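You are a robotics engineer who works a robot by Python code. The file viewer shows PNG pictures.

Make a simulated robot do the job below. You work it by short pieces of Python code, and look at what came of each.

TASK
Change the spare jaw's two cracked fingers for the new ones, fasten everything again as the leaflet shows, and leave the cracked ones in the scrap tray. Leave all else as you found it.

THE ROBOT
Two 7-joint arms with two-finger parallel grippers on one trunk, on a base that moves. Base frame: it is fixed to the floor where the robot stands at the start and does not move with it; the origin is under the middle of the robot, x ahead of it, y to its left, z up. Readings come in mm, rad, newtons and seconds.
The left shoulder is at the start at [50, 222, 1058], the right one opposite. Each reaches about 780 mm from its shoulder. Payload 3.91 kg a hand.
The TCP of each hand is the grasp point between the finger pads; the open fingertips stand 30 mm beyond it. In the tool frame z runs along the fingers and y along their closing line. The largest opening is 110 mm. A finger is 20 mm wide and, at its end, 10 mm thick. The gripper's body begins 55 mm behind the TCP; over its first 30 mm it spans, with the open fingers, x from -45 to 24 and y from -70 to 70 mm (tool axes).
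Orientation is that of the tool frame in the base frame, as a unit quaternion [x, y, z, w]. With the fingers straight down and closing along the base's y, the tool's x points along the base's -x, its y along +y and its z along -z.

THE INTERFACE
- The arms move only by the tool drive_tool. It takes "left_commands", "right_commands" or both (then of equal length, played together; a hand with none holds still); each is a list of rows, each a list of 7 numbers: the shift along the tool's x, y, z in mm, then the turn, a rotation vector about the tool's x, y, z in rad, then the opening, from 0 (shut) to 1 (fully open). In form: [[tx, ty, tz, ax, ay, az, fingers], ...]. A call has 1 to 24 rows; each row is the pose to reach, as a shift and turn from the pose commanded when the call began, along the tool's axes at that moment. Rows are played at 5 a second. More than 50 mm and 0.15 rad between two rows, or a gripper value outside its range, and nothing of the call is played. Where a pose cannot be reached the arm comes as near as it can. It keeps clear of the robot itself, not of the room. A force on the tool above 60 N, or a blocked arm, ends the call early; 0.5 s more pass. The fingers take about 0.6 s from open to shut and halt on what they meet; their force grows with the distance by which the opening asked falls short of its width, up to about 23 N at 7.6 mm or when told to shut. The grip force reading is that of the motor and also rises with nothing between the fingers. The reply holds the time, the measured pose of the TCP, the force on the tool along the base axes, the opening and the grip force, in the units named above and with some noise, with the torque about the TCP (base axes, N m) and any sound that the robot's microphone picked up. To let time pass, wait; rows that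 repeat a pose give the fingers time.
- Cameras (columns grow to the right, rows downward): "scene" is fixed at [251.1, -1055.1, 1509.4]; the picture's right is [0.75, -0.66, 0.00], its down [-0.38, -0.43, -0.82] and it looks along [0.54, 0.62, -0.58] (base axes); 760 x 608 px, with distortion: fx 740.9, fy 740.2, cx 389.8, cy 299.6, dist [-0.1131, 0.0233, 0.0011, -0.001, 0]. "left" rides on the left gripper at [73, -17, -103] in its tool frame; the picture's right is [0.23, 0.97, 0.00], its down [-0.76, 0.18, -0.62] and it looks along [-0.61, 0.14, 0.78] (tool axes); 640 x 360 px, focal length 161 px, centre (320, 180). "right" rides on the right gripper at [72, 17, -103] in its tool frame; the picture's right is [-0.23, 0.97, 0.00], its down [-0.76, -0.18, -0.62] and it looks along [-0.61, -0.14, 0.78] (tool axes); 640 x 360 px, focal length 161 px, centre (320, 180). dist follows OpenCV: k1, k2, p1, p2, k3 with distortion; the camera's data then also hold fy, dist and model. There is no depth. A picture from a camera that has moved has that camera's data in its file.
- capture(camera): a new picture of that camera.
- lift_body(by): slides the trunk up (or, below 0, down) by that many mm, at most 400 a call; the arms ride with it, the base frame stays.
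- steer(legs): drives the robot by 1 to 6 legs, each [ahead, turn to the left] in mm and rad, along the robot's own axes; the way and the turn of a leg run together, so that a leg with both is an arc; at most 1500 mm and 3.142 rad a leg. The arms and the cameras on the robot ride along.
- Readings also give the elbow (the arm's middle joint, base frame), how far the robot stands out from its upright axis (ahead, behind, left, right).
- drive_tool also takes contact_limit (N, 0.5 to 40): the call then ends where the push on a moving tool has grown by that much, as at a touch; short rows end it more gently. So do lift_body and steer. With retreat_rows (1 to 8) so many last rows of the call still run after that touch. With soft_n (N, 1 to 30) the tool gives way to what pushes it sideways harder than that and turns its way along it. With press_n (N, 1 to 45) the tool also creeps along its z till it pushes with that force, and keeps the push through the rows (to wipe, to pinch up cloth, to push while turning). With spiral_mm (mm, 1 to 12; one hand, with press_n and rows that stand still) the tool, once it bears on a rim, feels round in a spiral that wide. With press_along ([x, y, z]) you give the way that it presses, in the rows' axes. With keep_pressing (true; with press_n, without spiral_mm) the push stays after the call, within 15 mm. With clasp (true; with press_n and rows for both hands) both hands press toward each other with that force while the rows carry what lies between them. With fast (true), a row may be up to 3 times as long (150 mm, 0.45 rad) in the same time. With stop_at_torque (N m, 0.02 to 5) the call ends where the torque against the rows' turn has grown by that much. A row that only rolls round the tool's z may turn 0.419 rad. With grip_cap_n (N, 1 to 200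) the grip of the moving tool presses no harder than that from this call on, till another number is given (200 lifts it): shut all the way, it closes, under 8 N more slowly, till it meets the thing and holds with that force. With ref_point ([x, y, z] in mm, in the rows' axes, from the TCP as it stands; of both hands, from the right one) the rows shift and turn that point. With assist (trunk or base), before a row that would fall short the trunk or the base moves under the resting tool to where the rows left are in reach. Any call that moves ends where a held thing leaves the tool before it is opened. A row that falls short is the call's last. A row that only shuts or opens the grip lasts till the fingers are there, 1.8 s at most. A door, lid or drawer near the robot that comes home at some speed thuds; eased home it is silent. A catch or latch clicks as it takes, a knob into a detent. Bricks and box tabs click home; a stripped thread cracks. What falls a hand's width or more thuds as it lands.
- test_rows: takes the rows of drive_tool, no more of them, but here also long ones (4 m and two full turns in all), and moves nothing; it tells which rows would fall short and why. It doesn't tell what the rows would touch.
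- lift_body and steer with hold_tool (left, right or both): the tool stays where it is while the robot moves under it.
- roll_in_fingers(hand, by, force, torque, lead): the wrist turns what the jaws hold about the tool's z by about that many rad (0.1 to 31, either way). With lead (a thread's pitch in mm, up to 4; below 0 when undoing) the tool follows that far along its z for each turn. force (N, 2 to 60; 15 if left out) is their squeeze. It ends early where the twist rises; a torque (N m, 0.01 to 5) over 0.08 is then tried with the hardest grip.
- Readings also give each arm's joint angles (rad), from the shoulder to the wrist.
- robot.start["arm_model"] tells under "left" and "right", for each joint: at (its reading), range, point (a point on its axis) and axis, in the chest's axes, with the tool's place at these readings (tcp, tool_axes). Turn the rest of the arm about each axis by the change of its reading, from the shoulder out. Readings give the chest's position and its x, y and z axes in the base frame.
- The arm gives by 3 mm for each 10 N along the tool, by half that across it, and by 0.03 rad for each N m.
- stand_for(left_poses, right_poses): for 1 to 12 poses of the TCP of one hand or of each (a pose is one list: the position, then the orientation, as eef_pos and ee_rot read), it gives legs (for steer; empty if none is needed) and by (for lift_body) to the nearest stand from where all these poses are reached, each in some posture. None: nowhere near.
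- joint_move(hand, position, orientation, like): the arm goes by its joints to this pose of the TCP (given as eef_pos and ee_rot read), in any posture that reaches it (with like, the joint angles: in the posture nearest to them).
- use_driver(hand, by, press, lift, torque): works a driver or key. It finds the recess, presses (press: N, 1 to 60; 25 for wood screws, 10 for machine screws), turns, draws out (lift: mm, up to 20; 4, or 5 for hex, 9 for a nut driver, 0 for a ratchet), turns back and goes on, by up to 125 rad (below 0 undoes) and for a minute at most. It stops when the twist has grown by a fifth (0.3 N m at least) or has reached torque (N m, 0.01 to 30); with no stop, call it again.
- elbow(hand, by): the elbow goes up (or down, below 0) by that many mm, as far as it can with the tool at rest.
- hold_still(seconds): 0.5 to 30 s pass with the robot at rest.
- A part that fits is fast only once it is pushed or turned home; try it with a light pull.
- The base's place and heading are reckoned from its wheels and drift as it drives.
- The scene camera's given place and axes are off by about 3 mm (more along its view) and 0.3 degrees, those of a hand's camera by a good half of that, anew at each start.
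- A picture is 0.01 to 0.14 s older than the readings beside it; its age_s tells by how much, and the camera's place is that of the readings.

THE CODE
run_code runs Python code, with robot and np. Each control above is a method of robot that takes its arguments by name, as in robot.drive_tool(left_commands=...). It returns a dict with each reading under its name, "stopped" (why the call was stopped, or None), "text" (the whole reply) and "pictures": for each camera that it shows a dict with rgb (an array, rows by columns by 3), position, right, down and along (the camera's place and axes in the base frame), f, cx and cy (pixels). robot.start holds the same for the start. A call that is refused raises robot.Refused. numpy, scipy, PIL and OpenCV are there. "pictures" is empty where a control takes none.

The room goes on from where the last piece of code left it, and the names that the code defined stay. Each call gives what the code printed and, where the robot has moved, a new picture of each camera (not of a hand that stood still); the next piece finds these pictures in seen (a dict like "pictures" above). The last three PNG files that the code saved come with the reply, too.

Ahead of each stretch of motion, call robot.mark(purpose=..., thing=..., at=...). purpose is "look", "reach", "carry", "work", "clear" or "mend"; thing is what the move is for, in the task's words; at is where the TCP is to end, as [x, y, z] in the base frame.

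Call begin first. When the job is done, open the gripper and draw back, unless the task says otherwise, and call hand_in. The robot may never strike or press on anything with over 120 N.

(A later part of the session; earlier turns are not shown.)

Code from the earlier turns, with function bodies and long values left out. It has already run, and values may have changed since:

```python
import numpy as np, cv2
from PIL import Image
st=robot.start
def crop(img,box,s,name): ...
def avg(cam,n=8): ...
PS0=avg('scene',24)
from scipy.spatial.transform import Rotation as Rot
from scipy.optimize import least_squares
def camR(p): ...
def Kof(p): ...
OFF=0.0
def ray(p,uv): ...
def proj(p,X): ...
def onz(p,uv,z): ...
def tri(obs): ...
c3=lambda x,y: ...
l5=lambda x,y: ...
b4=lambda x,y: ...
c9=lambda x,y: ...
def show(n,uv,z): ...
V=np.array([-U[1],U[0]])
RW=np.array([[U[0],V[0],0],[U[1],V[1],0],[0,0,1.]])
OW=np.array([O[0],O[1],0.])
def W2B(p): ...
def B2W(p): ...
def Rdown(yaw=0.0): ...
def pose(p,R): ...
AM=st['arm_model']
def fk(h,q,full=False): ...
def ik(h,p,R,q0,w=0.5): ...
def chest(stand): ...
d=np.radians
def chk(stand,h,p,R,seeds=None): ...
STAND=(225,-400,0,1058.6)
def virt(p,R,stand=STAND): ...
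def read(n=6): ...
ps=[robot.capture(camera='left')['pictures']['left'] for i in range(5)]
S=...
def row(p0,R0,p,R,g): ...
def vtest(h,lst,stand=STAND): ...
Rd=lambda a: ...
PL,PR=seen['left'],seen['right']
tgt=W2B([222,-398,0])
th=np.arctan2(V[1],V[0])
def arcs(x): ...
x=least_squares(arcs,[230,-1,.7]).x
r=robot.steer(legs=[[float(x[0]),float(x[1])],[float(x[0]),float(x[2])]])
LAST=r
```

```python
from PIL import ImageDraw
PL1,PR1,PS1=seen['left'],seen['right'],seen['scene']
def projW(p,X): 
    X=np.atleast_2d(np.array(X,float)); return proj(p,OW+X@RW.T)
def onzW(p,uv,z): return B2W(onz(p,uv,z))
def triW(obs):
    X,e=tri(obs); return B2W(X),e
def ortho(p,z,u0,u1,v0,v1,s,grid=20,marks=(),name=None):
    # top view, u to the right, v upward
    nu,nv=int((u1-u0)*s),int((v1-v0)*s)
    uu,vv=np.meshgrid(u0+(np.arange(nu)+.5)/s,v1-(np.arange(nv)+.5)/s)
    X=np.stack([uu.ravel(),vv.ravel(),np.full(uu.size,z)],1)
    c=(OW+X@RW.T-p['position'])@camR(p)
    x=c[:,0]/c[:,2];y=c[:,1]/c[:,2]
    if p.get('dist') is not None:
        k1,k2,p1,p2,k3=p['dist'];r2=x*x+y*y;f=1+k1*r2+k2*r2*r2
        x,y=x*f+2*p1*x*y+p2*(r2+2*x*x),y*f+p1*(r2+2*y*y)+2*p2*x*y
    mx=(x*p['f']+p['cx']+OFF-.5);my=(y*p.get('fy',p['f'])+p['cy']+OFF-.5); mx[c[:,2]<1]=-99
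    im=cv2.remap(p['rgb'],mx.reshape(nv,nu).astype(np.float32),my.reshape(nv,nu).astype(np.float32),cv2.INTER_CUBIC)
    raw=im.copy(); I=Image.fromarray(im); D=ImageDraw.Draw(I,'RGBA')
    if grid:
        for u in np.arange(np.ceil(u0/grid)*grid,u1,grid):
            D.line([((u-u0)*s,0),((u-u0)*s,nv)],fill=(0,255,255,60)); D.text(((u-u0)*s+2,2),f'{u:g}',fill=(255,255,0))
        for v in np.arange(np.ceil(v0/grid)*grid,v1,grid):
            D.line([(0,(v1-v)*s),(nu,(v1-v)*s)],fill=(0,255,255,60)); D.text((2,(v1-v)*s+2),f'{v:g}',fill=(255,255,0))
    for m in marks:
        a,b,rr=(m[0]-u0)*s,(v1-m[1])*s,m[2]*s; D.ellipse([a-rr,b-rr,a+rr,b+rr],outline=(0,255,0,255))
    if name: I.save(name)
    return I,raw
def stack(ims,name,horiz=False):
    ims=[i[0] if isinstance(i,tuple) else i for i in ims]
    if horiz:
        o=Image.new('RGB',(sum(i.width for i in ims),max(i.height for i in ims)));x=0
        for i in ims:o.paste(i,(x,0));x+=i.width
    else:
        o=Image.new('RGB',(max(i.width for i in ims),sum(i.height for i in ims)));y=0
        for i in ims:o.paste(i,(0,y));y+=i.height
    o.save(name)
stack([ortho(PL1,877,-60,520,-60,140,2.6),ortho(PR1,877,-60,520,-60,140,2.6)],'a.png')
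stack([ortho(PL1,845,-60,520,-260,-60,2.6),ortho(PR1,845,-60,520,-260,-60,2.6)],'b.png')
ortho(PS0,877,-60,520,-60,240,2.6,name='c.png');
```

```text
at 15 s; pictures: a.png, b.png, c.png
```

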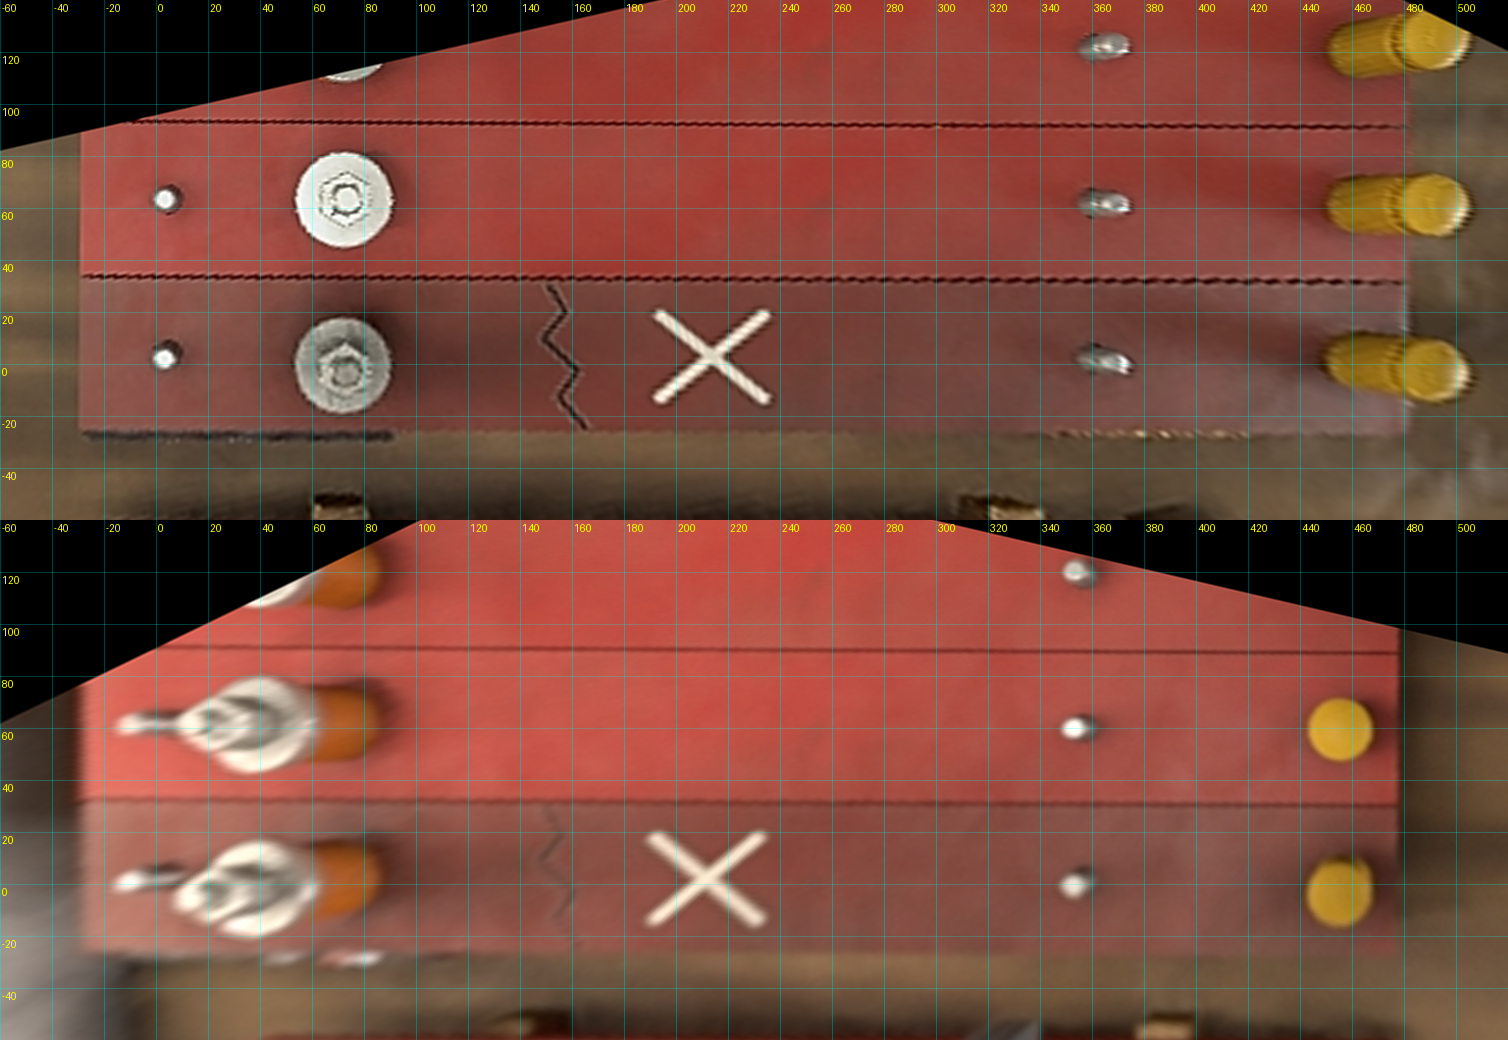

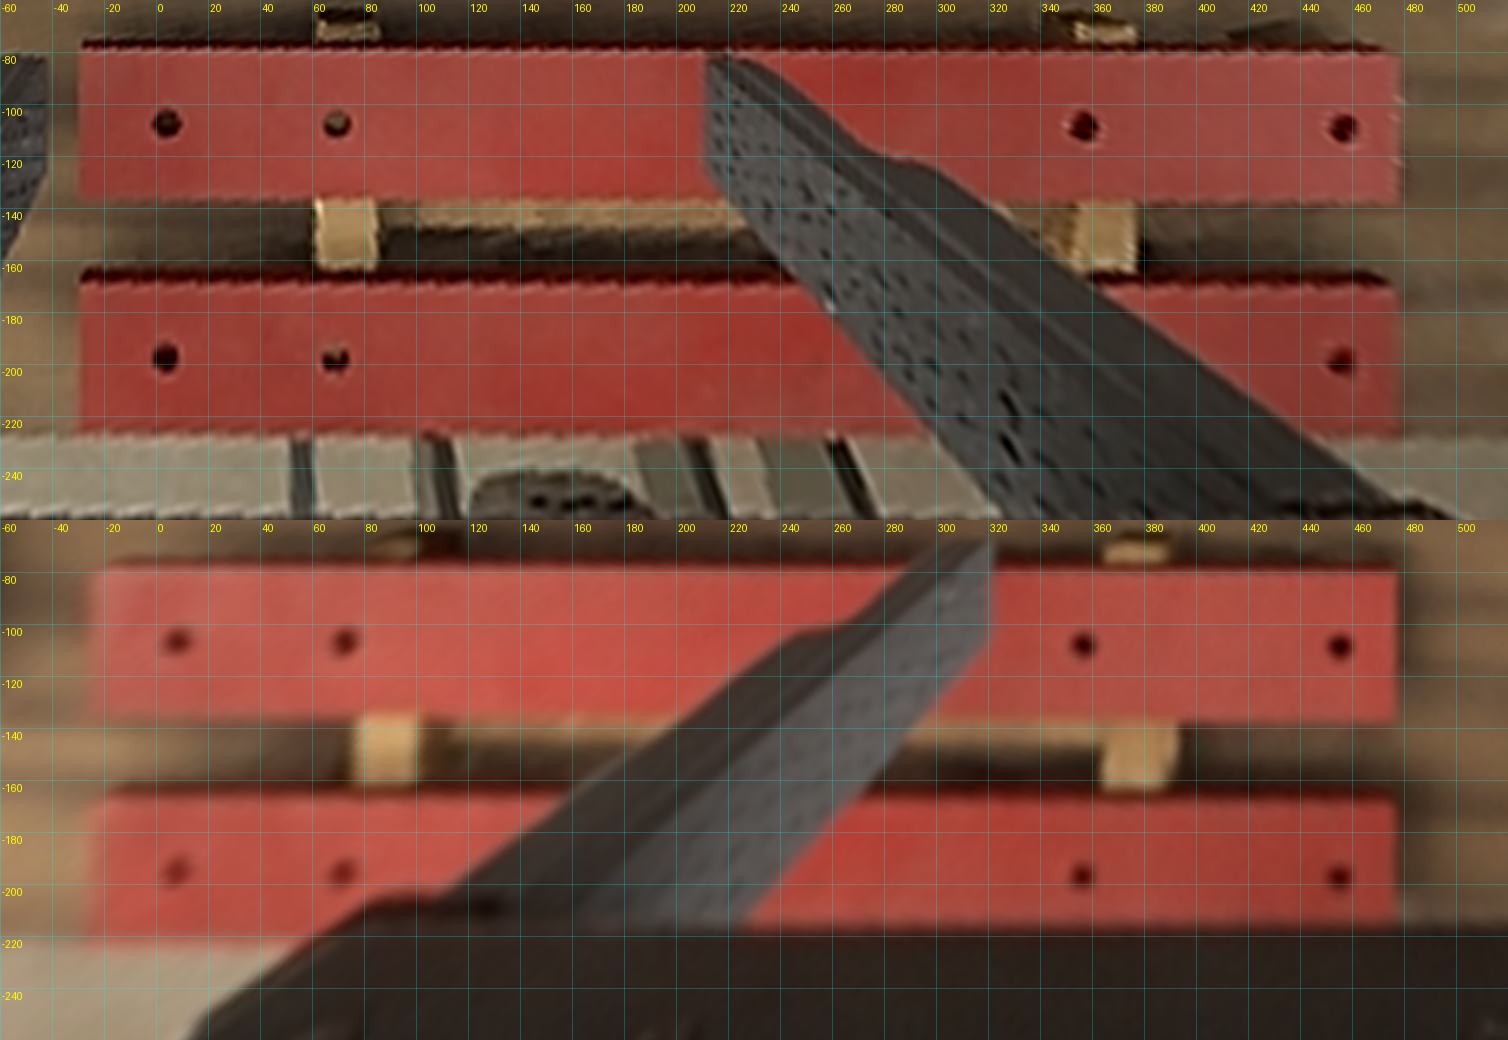

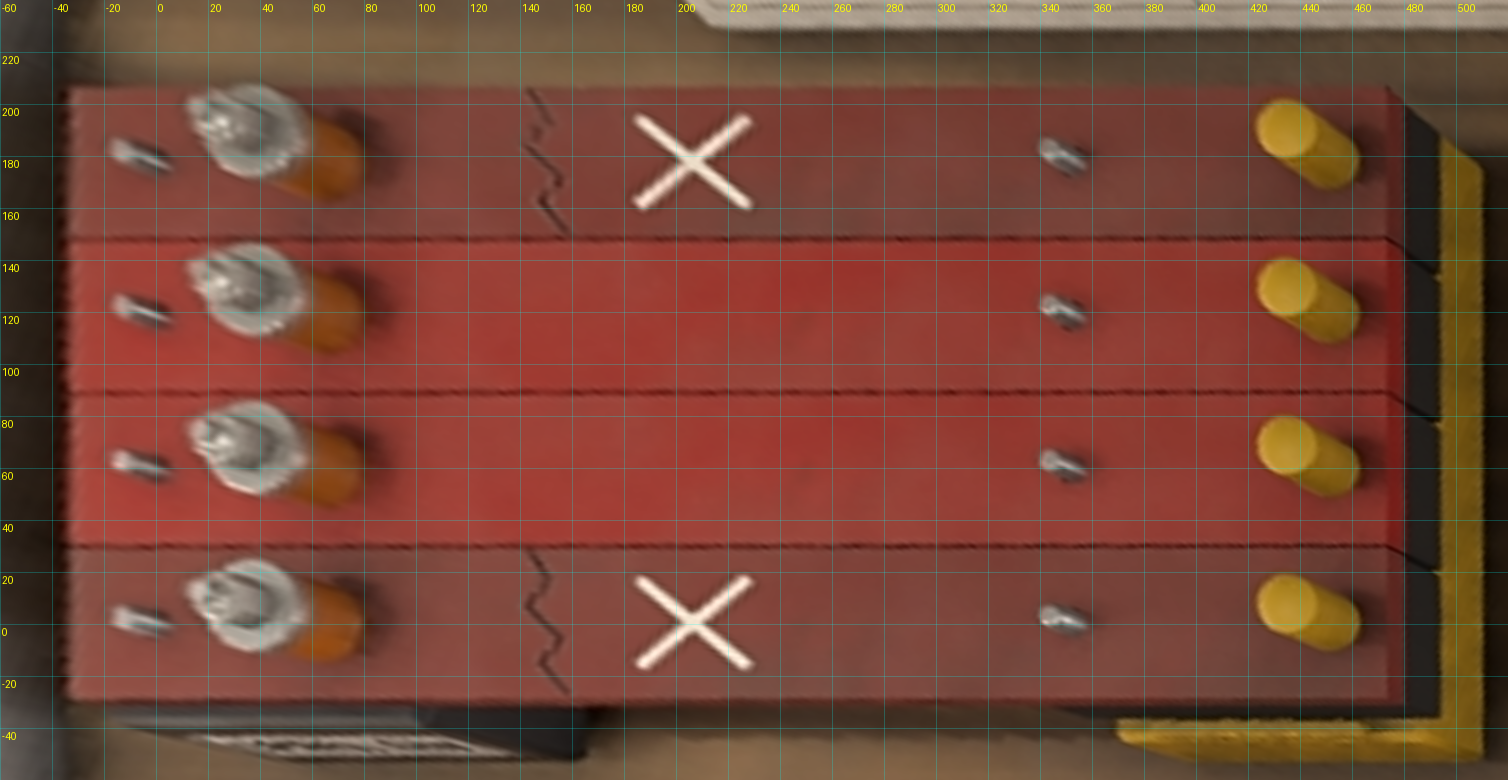

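```python
# re-register the work frame: pin 1 at (0,0), u along the fingers
OW_old,RW_old=OW.copy(),RW.copy()
OW=W2B([5.2,3.4,0]); RW=RW@Rot.from_rotvec([0,0,-0.0045]).as_matrix()
from scipy.spatial.transform import Slerp
LOG=[]
def meas(h,r=None):
    r=r or LAST
    return B2W(r[h+'_eef_pos']),RW.T@Rot.from_quat(r[h+'_ee_rot']).as_matrix()
def yawtilt(R):
    x=R[:,0]; yaw=np.degrees(np.arctan2(x[1],x[0]))+90
    return np.array([yaw%360,np.degrees(R[0,2]),np.degrees(R[1,2])])
CMD={h:list(meas(h))+[110.] for h in ('left','right')}
for h in CMD: CMD[h][1]=Rd(yawtilt(CMD[h][1])[0])
def rep(r,hs):
    for h in hs:
        p,R=meas(h,r)
        print(f"{h}: p{p} yaw/tilt{yawtilt(R)} F{RW.T@np.array(r[h+'_force'])} T{RW.T@np.array(r[h+'_ft_torque'])} w{r[h+'_width']} g{r[h+'_gripper_force']} | cmd{CMD[h][0]}")
    std=('time','left_','right_','trunk travel','robot x','stands out','chest ')
    extra=[l for l in r['text'].split('\n') if not l.startswith(std)]
    print('  t',r.get('time'),'stopped:',r['stopped'],extra if extra else '')
def plan(start,wps,v=42.,w=0.14,ease=True,rnd=25.):
    # wps: (p,R or None,opening mm or None); corners are rounded, ends eased
    P=[np.array(start[0],float)];Rs=[start[1]];G=[start[2]]
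    for wp in wps:
        wp=list(wp)+[None]*(3-len(wp))
        P.append(np.array(wp[0],float) if wp[0] is not None else P[-1]);Rs.append(wp[1] if wp[1] is not None else Rs[-1]);G.append(wp[2] if wp[2] is not None else G[-1])
    L=[max(np.linalg.norm(P[i+1]-P[i])/v,Rot.from_matrix(Rs[i].T@Rs[i+1]).magnitude()/w,1e-3) for i in range(len(P)-1)]
    s=np.r_[0,np.cumsum(L)]; T=s[-1]
    n=max(1,int(np.ceil(T+(1.0 if ease else 0)-1e-6)))
    wt=np.ones(n)
    if ease and n>2: wt[0]=0.55;wt[-1]=0.45
    t=np.minimum(np.cumsum(wt)/wt.sum()*T,T); t[-1]=T
    sl=Slerp(s,Rot.from_matrix(np.array(Rs))); P=np.array(P)
    def pos(x):
        p=np.array([np.interp(x,s,P[:,k]) for k in range(3)])
        for i in range(1,len(P)-1):
            la,lb=np.linalg.norm(P[i]-P[i-1]),np.linalg.norm(P[i+1]-P[i])
            if min(la,lb)<1 or rnd<=0: continue
            rr=min(rnd,la/2,lb/2); a,b=s[i]-L[i-1]*rr/la,s[i]+L[i]*rr/lb
            if a<x<b:
                k=(x-a)/(b-a); A=P[i]+(P[i-1]-P[i])*rr/la;B=P[i]+(P[i+1]-P[i])*rr/lb
                p=(1-k)**2*A+2*k*(1-k)*P[i]+k*k*B
        return p
    return [(pos(x),sl(x).as_matrix(),float(np.interp(x,s,G))) for x in t]
def torows(h,seq,base=None):
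    p0,R0=(base or CMD[h])[:2]
    return [row(p0,R0,p,R,min(1,max(0,g/110.))) for p,R,g in seq]
def play(seqs,quiet=False,**kw):
    global LAST
    n=max(len(s) for s in seqs.values())
    seqs={h:list(s)+[s[-1]]*(n-len(s)) for h,s in seqs.items()}
    for i in range(0,n,24):
        part={h:s[i:i+24] for h,s in seqs.items()}
        r=robot.drive_tool(**{h+'_commands':torows(h,s) for h,s in part.items()},**kw); LAST=r
        for h,s in part.items():
            if r['stopped'] or 'press_n' in kw or 'soft_n' in kw:
                p,R=meas(h,r); CMD[h]=[p,R if 'soft_n' in kw else (s[-1][1] if Rot.from_matrix(s[-1][1].T@s[0][1]).magnitude()<1e-3 else R),s[-1][2]]
            else: CMD[h]=[np.array(s[-1][0]),s[-1][1],s[-1][2]]
        LOG.append(r)
        if r['stopped']: break
    if not quiet: rep(r,list(seqs))
    return r
def go(h,wps,v=42.,w=0.14,rnd=25.,hold=0,ease=True,**kw):
    s=plan(CMD[h],wps,v,w,ease,rnd); return play({h:s+[s[-1]]*hold},**kw)
def mark(purpose,thing,p): robot.mark(purpose=purpose,thing=thing,at=[round(float(c),1) for c in W2B(p)])
def cam(h): return robot.capture(camera=h)['pictures'][h]
def mount(h,r=None):
    r=r or LAST; p=cam(h); R=Rot.from_quat(r[h+'_ee_rot']).as_matrix()
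    return R.T@(p['position']-r[h+'_eef_pos']),Rot.from_matrix(R.T@camR(p)).as_rotvec()*1000
print(CMD); print(mount('right'),mount('left'))
mark('reach','cap of the near cracked finger',[450,0,945])
r=go('right',[([450,0,945],Rd(180),50)])
print(mount('right'),LAST['right_ee_rot'],LAST['right_eef_pos'])
PR2=cam('right')
stack([ortho(PR2,898.5,400,500,-50,90,6,10),ortho(PR2,877.5,400,500,-50,90,6,10)],'a.png',True)
```

```text
{'left': [array([  58.86,  -14.36, 1039.3 ]), array([[ 0.,  1.,  0.],
       [ 1., -0.,  0.],
       [ 0.,  0., -1.]]), 110.0], 'right': [array([ 445.61,  -14.03, 1010.2 ]), array([[-0.,  1.,  0.],
       [ 1.,  0.,  0.],
       [ 0.,  0., -1.]]), 110.0]}
(array([  72.46,   16.25, -103.12]), array([-479.31, -602.17, 1723.24])) (array([  71.89,  -17.44, -104.66]), array([-568.75, -449.7 , 1287.12]))
right: p[450.73   1.02 944.9 ] yaw/tilt[180.28  -0.11  -0.02] F[ 0.47  1.11 -0.7 ] T[ 0.04 -0.02  0.03] w49.6 g0.0 | cmd[450.   0. 945.]
  t 15.7 stopped: None ["right joints allow a turn about the tool's z of: [1.92, -4.014]"]
(array([  71.84,   16.  , -103.25]), array([-479.58, -602.44, 1723.48])) [0.987, -0.161, 0.0, -0.001] [671.5, -591.2, 944.9]
at 16 s; pictures: scene, right, a.png
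```

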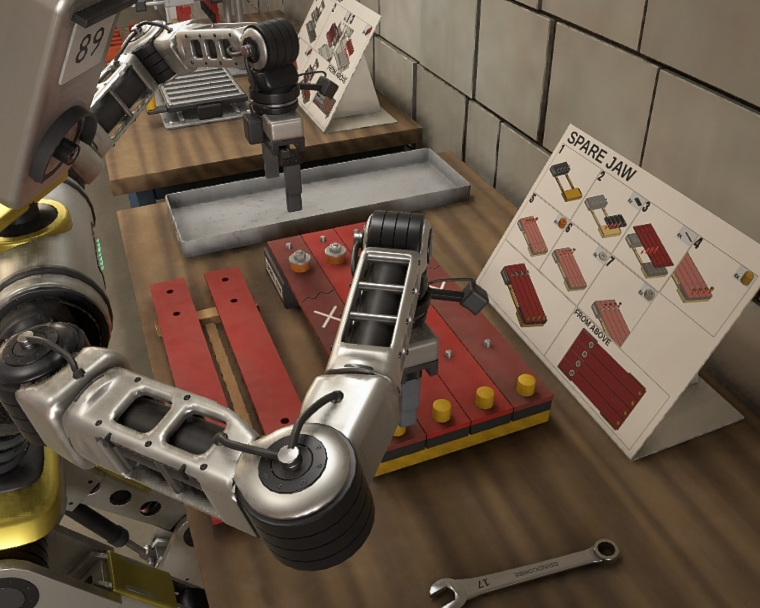

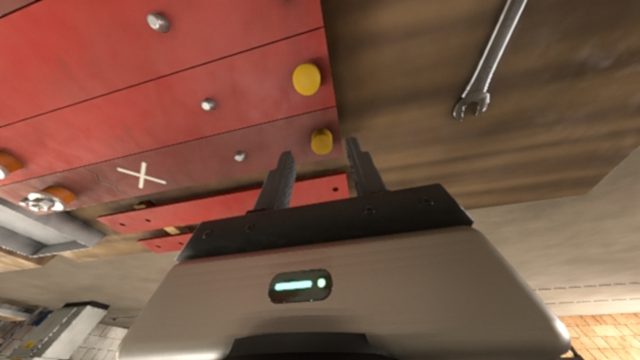

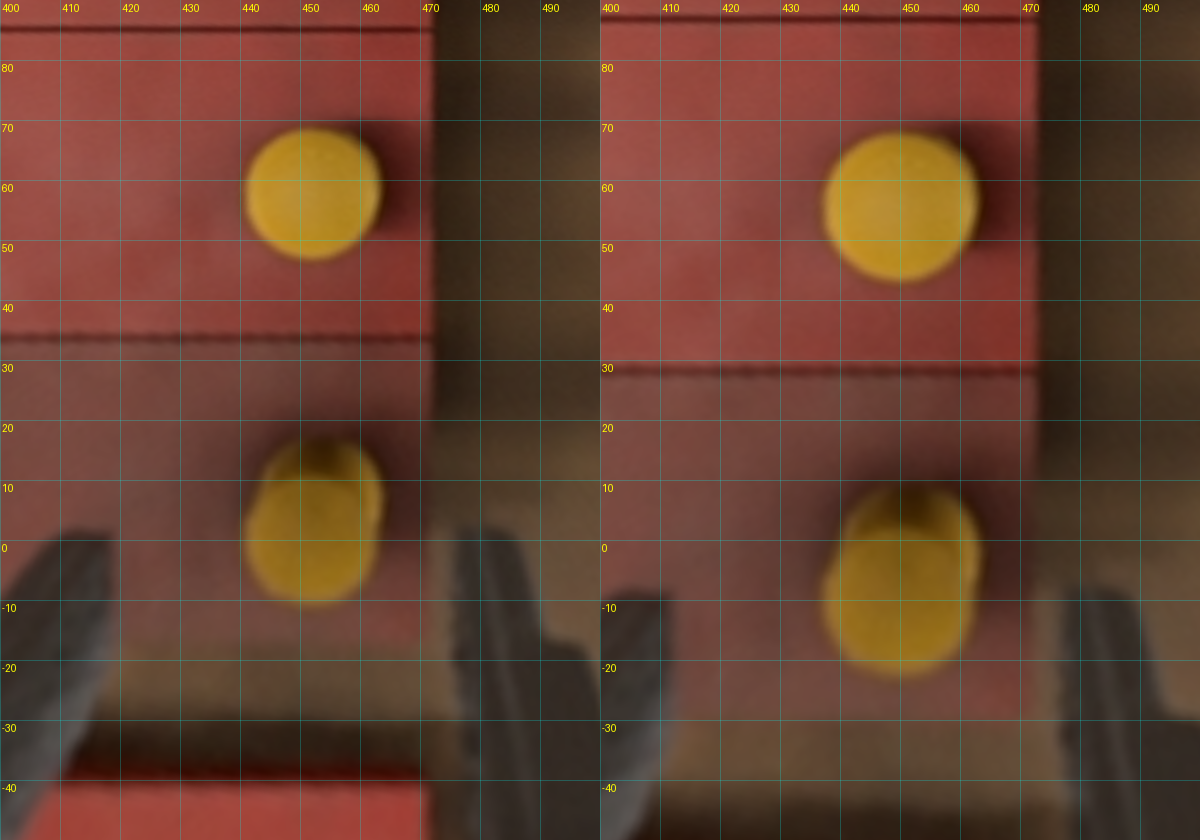

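```python
MS={'left':[],'right':[]}
for r,pp in [(st,st['pictures'])]:
    for h in MS:
        R=Rot.from_quat(r[h+'_ee_rot']).as_matrix(); MS[h].append((R.T@(pp[h]['position']-r[h+'_eef_pos']),R.T@camR(pp[h])))
MS['right']+= [(np.array([72.46,16.25,-103.12]),Rot.from_rotvec(np.array([-479.31,-602.17,1723.24])/1000).as_matrix()),(np.array([71.84,16.,-103.25]),Rot.from_rotvec(np.array([-479.58,-602.44,1723.48])/1000).as_matrix())]
MS['left']+=[(np.array([71.89,-17.44,-104.66]),Rot.from_rotvec(np.array([-568.75,-449.7,1287.12])/1000).as_matrix()),(np.array([73.4,-18.4,-104.5]),MS['left'][0][1])]
def MT(h): return np.mean([m[0] for m in MS[h]],0),Rot.from_matrix([m[1] for m in MS[h]]).mean().as_matrix()
def toolcam(h,rgb):
    t,R=MT(h); return dict(position=t,right=R[:,0],down=R[:,1],along=R[:,2],f=161.2,cx=320.,cy=180.,rgb=rgb)
def overlay(p,box,s,lines=(),pts=(),W=False):
    x0,y0,x1,y1=box; I=Image.fromarray(p['rgb'][y0:y1,x0:x1]).resize((int((x1-x0)*s),int((y1-y0)*s)),Image.BICUBIC); D=ImageDraw.Draw(I)
    f=projW if W else proj
    for L in lines:
        uv=(np.atleast_2d(f(p,L))-[x0,y0])*s; D.line([tuple(a) for a in uv],fill=(0,255,0),width=1)
    for X in pts:
        a=(f(p,X)-[x0,y0])*s; D.ellipse([a[0]-2,a[1]-2,a[0]+2,a[1]+2],fill=(0,255,255))
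    return I
def fl(w): return [[[10,s*w/2,-50],[10,s*w/2,30],[-10,s*w/2,30],[-10,s*w/2,-50]] for s in (1,-1)]+[[[10,s*w/2,30],[10,s*(w/2+10),30],[10,s*(w/2+10),0]] for s in (1,-1)]
print(MT('left')[0],MT('right')[0])
stack([overlay(toolcam('right',PR2['rgb']),(240,125,400,215),9,fl(49.6)),overlay(toolcam('right',PR1['rgb']),(200,120,460,225),5.5,fl(110.3))],'a.png')
stack([overlay(toolcam('left',PL1['rgb']),(180,120,440,230),5.5,fl(110.))],'b.png')
```

```text
[  72.27  -17.47 -104.25] [  72.23   16.92 -103.42]
at 16 s; pictures: a.png, b.png
```

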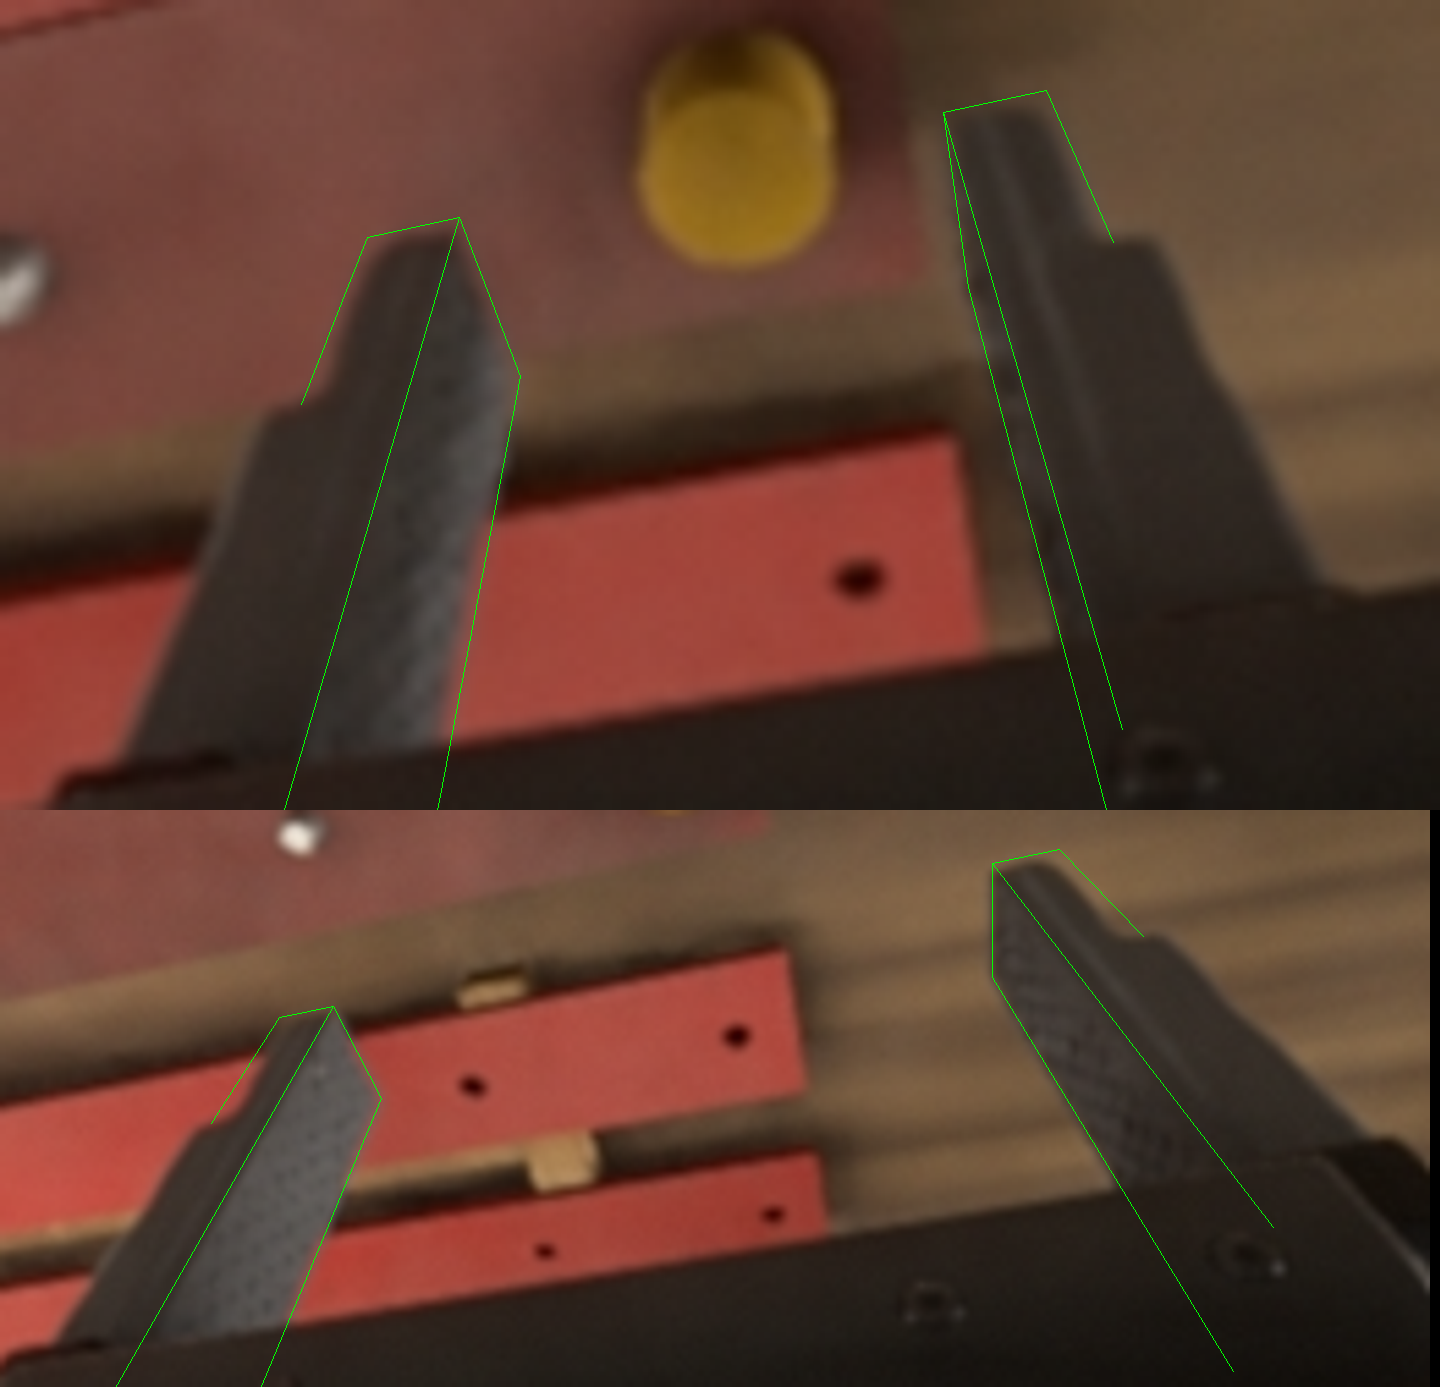

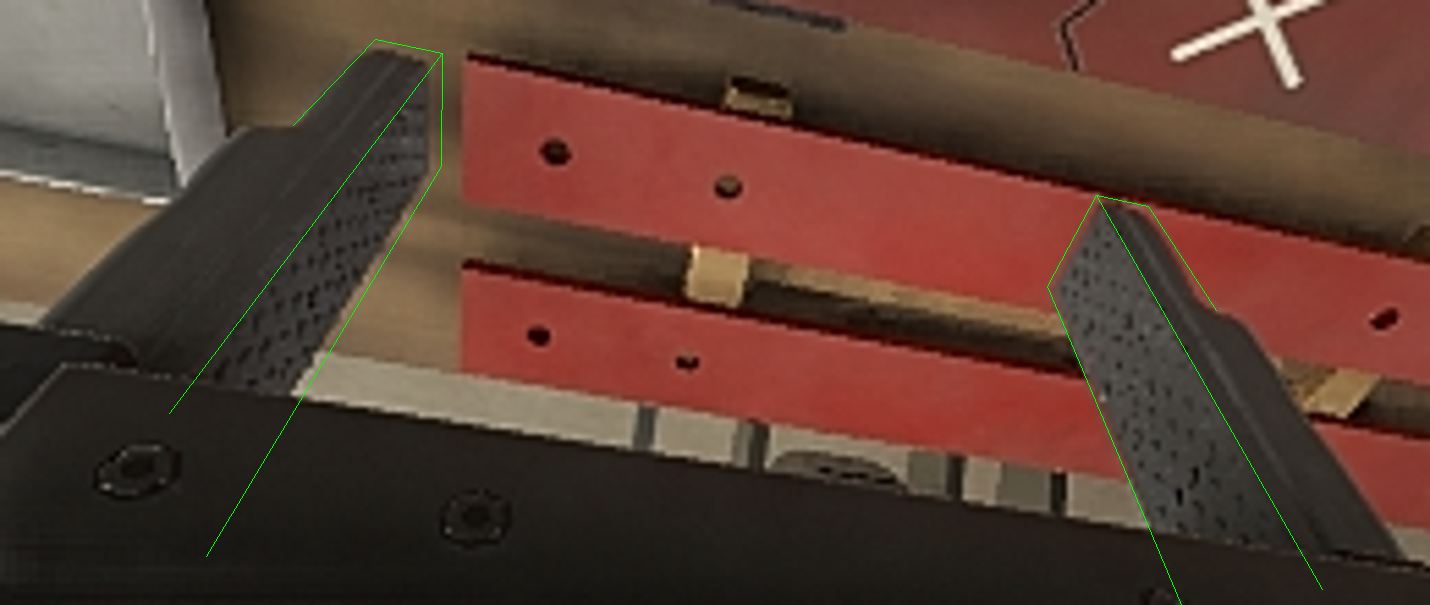

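```python
def campose(h,p=None):
    p=p or cam(h); t,Rm=MT(h); R=camR(p)@Rm.T
    return B2W(p['position']-R@t),RW.T@R
def upd(h,r=None):
    r=r or LAST; p=cam(h); R=camR(p)@MT(h)[1].T
    MS[h].append((R.T@(p['position']-r[h+'_eef_pos']),Rot.from_quat(r[h+'_ee_rot']).as_matrix().T@camR(p)))
def sync(h):
    # take the commanded pose as the measured one (free air only)
    p,R=campose(h); CMD[h][0]=p; CMD[h][1]=R; return p,yawtilt(R)
def grip(h,g,**kw):
    return play({h:[(CMD[h][0],CMD[h][1],g)]},**kw)
print(sync('right'))
mark('reach','cap of the near cracked finger',[451.8,-0.3,911])
go('right',[([451.8,-0.3,911],Rd(180),36)],v=14); upd('right')
grip('right',0); upd('right')
mark('work','cap of the near cracked finger',[451.8,-0.3,919])
r=go('right',[([451.8,-0.3,919],None,0)],v=3,ease=False,contact_limit=32)
P=cam('right'); stack([overlay(P,(240,60,400,200),6),overlay(cam('scene'),(320,340,570,490),4)],'a.png',True)
```

```text
(array([449.85,   0.57, 944.76]), array([180.29,  -0.1 ,  -0.05]))
right: p[453.33   0.53 910.3 ] yaw/tilt[179.92   0.04  -0.23] F[0.72 0.67 0.7 ] T[-0.05  0.    0.  ] w36.1 g0.1 | cmd[451.8  -0.3 911. ]
  t 17.2 stopped: None ["right joints allow a turn about the tool's z of: [1.92, -4.014]"]
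right: p[453.46   0.47 910.5 ] yaw/tilt[179.92   0.04  -0.23] F[ 1.11 -0.78  0.7 ] T[ 0.01 -0.01  0.02] w21.1 g23.3 | cmd[451.8  -0.3 911. ]
  t 17.7 stopped: None ["right joints allow a turn about the tool's z of: [1.92, -4.014]"]
right: p[453.58   0.72 918.7 ] yaw/tilt[179.92   0.04  -0.23] F[-0.4 -1.3 -0.4] T[-0.02 -0.01 -0.05] w21.1 g22.9 | cmd[451.8  -0.3 919. ]
  t 18.7 stopped: None ["right joints allow a turn about the tool's z of: [1.92, -4.014]", 'heard: pop']
at 19 s; pictures: scene, right, a.png
```

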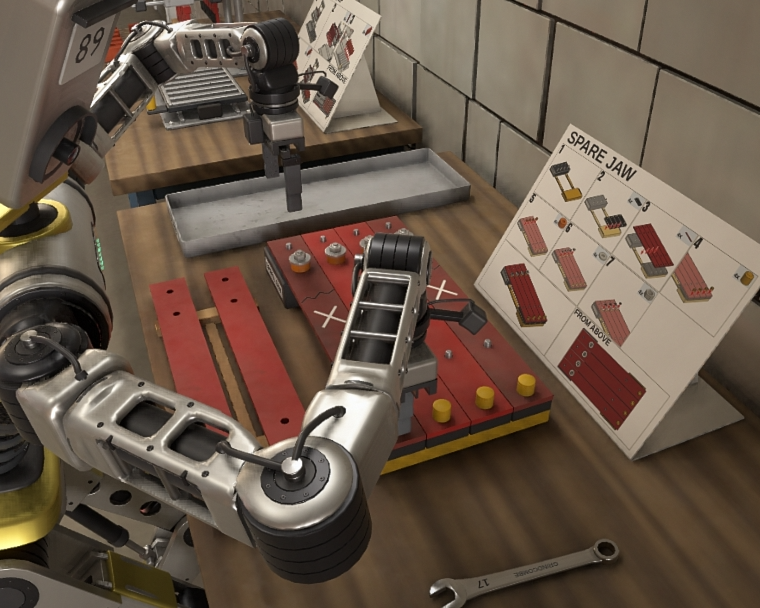

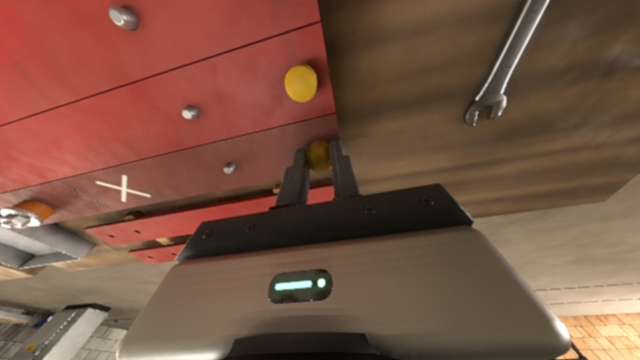

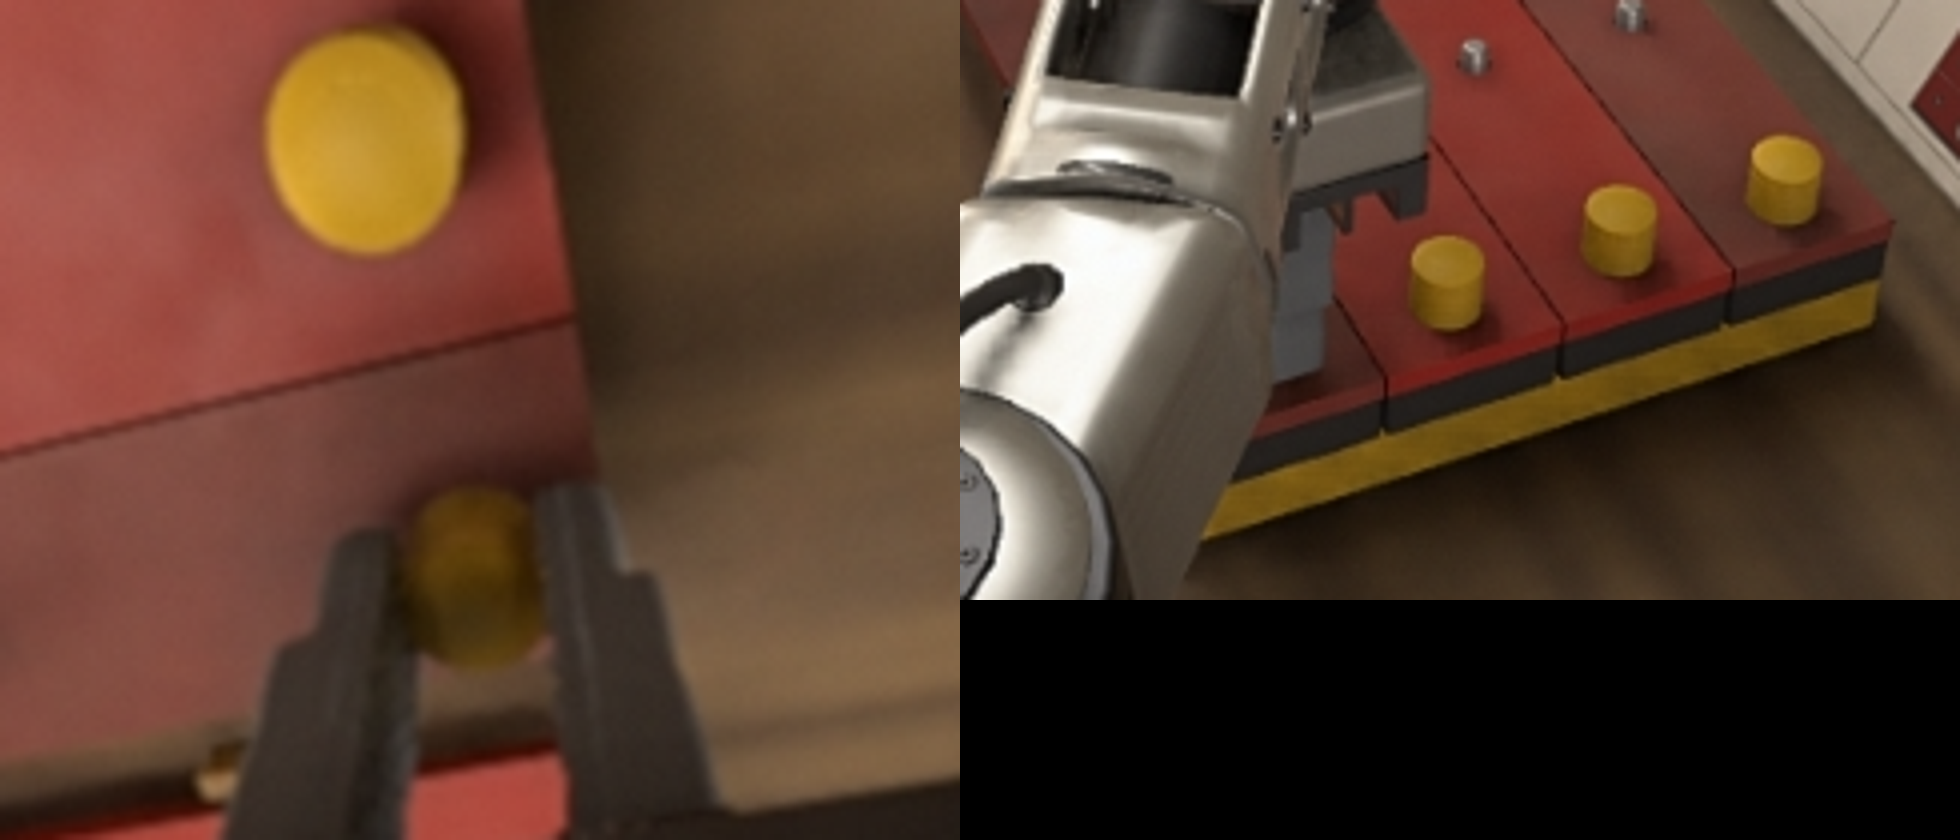

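```python
_M={'left':(np.array([72.3,-16.5,-104.0]),MT('left')[1]),'right':(np.array([72.2,16.9,-103.4]),MT('right')[1])}
def MT(h): return _M[h]
def rep(r,hs):
    for h in hs:
        p,R=meas(h,r); pc,Rc=campose(h)
        print(f"{h}: p{pc} (rd{p-pc}) yt{yawtilt(Rc)} F{(RW.T@np.array(r[h+'_force'])).round(1)} T{RW.T@np.array(r[h+'_ft_torque'])} w{r[h+'_width']} g{r[h+'_gripper_force']} | cmd{CMD[h][0]}")
    std=('time','left_','right_','trunk travel','robot x','stands out','chest ','left joints allow','right joints allow')
    extra=[l for l in r['text'].split('\n') if not l.startswith(std)]
    print('  t',r.get('time'),'stopped:',r['stopped'],extra if extra else '')
print(campose('right')[0])
PARK={'cap1':np.array([400,59.]),'cap4':np.array([400,118.])}
mark('carry','cap of the near cracked finger',[400,59,910])
go('right',[([451.8,-0.3,945],),([400,59,945],),([400,59,915],)],v=25,rnd=14)
go('right',[([400,59,908.5],)],v=2,ease=False,contact_limit=3)
```

```text
[452.2    0.79 918.58]
right: p[402.03  60.41 912.98] (rd[-0.53 -1.68  1.42]) yt[179.96  -0.03  -0.13] F[0.  0.2 0.3] T[-0.01  0.01  0.  ] w21.1 g22.8 | cmd[400.  59. 915.]
  t 20.6 stopped: None 
right: p[401.26  59.97 909.73] (rd[ 0.36 -1.31  0.57]) yt[179.98  -0.1   -0.08] F[0.2 0.2 1.1] T[ 0.01 -0.01 -0.01] w21.1 g22.5 | cmd[401.62  58.67 910.3 ]
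  t 22.1 stopped: stopped in row 4 (right hand): the force on the tool changed by as much as was asked; the commanded pose now lies on the row's line, as far along as the tool got ["stopped in row 4 (right hand): the force on the tool changed by as much as was asked; the commanded pose now lies on the row's line, as far along as the tool got"]
at 22 s; pictures: scene, right
```

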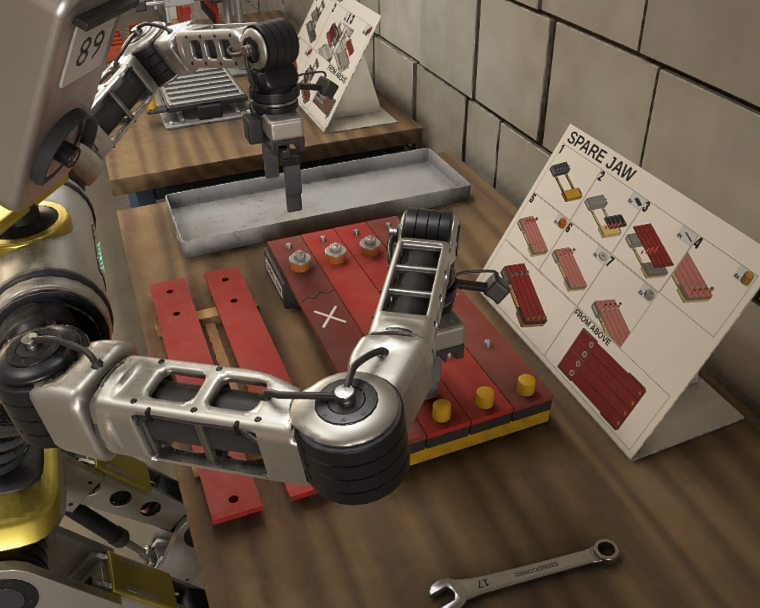

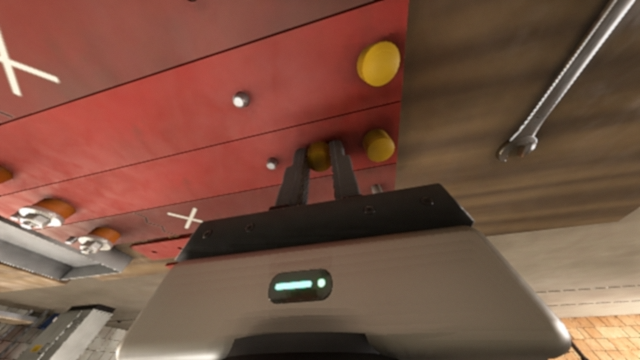

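```python
PICS=[('left',PL1),('right',PR1),('right',PR2)]
def snap(h):
    p=cam(h); PICS.append((h,p)); return p
p,_=sync('right'); PARK['cap1']=p.copy()
mark('clear','cap of the near cracked finger',[p[0],p[1],948])
grip('right',38,quiet=True)
mark('reach','cap of the far cracked finger',[451.5,176.5,940])
go('right',[([p[0],p[1],950],),([451.5,176.5,950],Rd(180),40),([451.5,176.5,940],)],v=32,rnd=14)
P=snap('right')
stack([ortho(P,898.5,380,500,30,260,4,10),ortho(P,877.5,380,500,30,260,4,10)],'a.png',True)
```

```text
right: p[452.07 174.76 941.29] (rd[-0.04 -0.46 -0.99]) yt[179.99   0.15   0.06] F[-0.2 -0.1 -0.3] T[0.   0.   0.03] w40.5 g0.0 | cmd[451.5 176.5 940. ]
  t 24.7 stopped: None
at 25 s; pictures: scene, right, a.png
```

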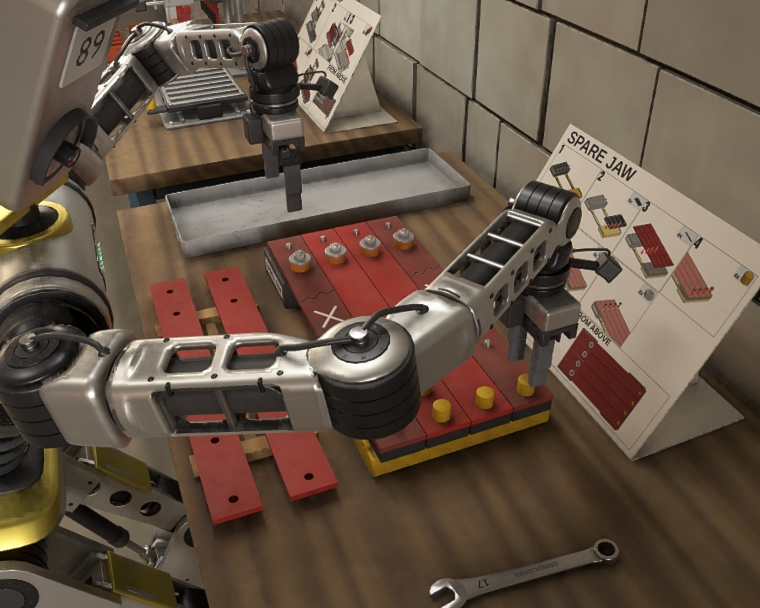

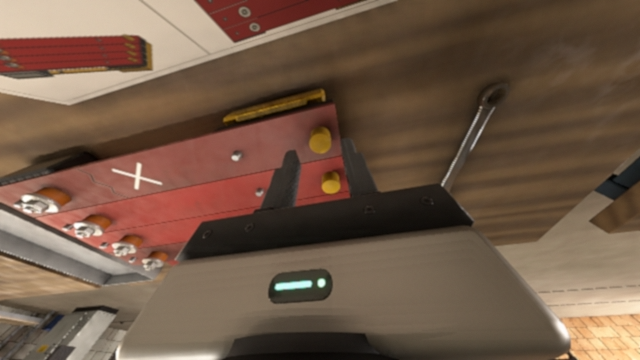

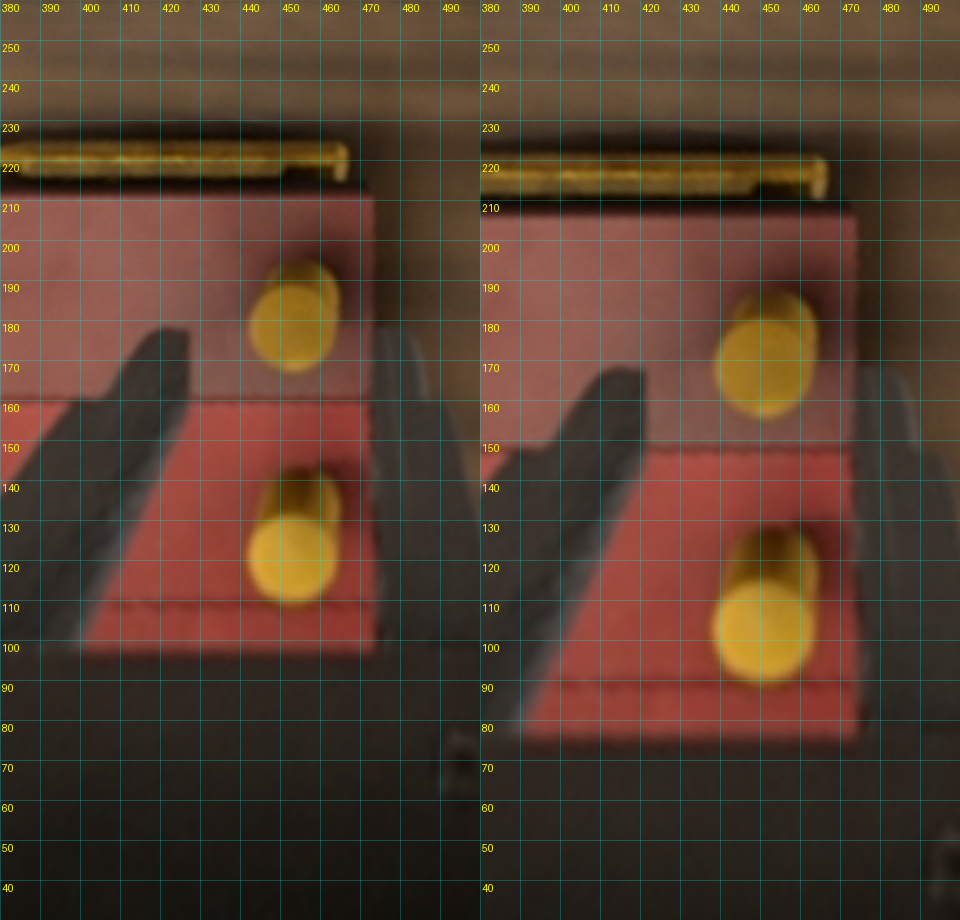

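```python
sync('right')
mark('reach','cap of the far cracked finger',[452.3,177,910.5])
go('right',[([452.3,177,910.5],Rd(180),36)],v=14)
grip('right',0)
mark('work','cap of the far cracked finger',[452.3,177,920])
r=go('right',[([452.3,177,920],None,0)],v=3.5,ease=False,contact_limit=32)
if not r['stopped'] and r['right_width']>15:
    mark('carry','cap of the far cracked finger',[400,118,910])
    go('right',[([452.3,177,945],),([400,118,945],),([400,118,915],)],v=25,rnd=14)
    go('right',[([400,118,907],)],v=2.5,ease=False,contact_limit=3)
```

```text
right: p[451.2  177.56 910.01] (rd[ 0.57 -1.24  0.39]) yt[179.89   0.15   0.03] F[-0.  -0.5 -0.2] T[-0.04 -0.07  0.  ] w36.1 g0.1 | cmd[452.3 177.  910.5]
  t 25.8 stopped: None 
right: p[453.07 178.19 910.18] (rd[ 0.37 -2.14  1.02]) yt[179.87   0.32   0.02] F[4.2 0.2 0.8] T[ 0.02 -0.08  0.02] w21.5 g22.5 | cmd[452.3 177.  910.5]
  t 26.4 stopped: None 
right: p[452.77 176.94 919.9 ] (rd[-0.04  1.19  0.4 ]) yt[179.95   0.15  -0.11] F[ 1.8 -2.  -2.1] T[-0.03 -0.03  0.02] w21.5 g22.9 | cmd[452.3 177.  920. ]
  t 27.4 stopped: None ['heard: pop']
right: p[399.81 119.57 914.47] (rd[ 0.76 -1.68  0.83]) yt[180.09   0.12   0.15] F[-0.   0.1 -0.1] T[ 0.02  0.01 -0.01] w21.5 g23.4 | cmd[400. 118. 915.]
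  t 29.3 stopped: None 
right: p[399.32 118.21 910.44] (rd[-0.93 -0.43 -0.84]) yt[180.01   0.17   0.  ] F[-0.3  1.2 -0.5] T[ 0.02 -0.   -0.04] w21.5 g22.9 | cmd[398.39 117.78 909.6 ]
  t 30.8 stopped: stopped in row 4 (right hand): the force on the tool changed by as much as was asked; the commanded pose now lies on the row's line, as far along as the tool got ["stopped in row 4 (right hand): the force on the tool changed by as much as was asked; the commanded pose now lies on the row's line, as far along as the tool got"]
at 31 s; pictures: scene, right
```

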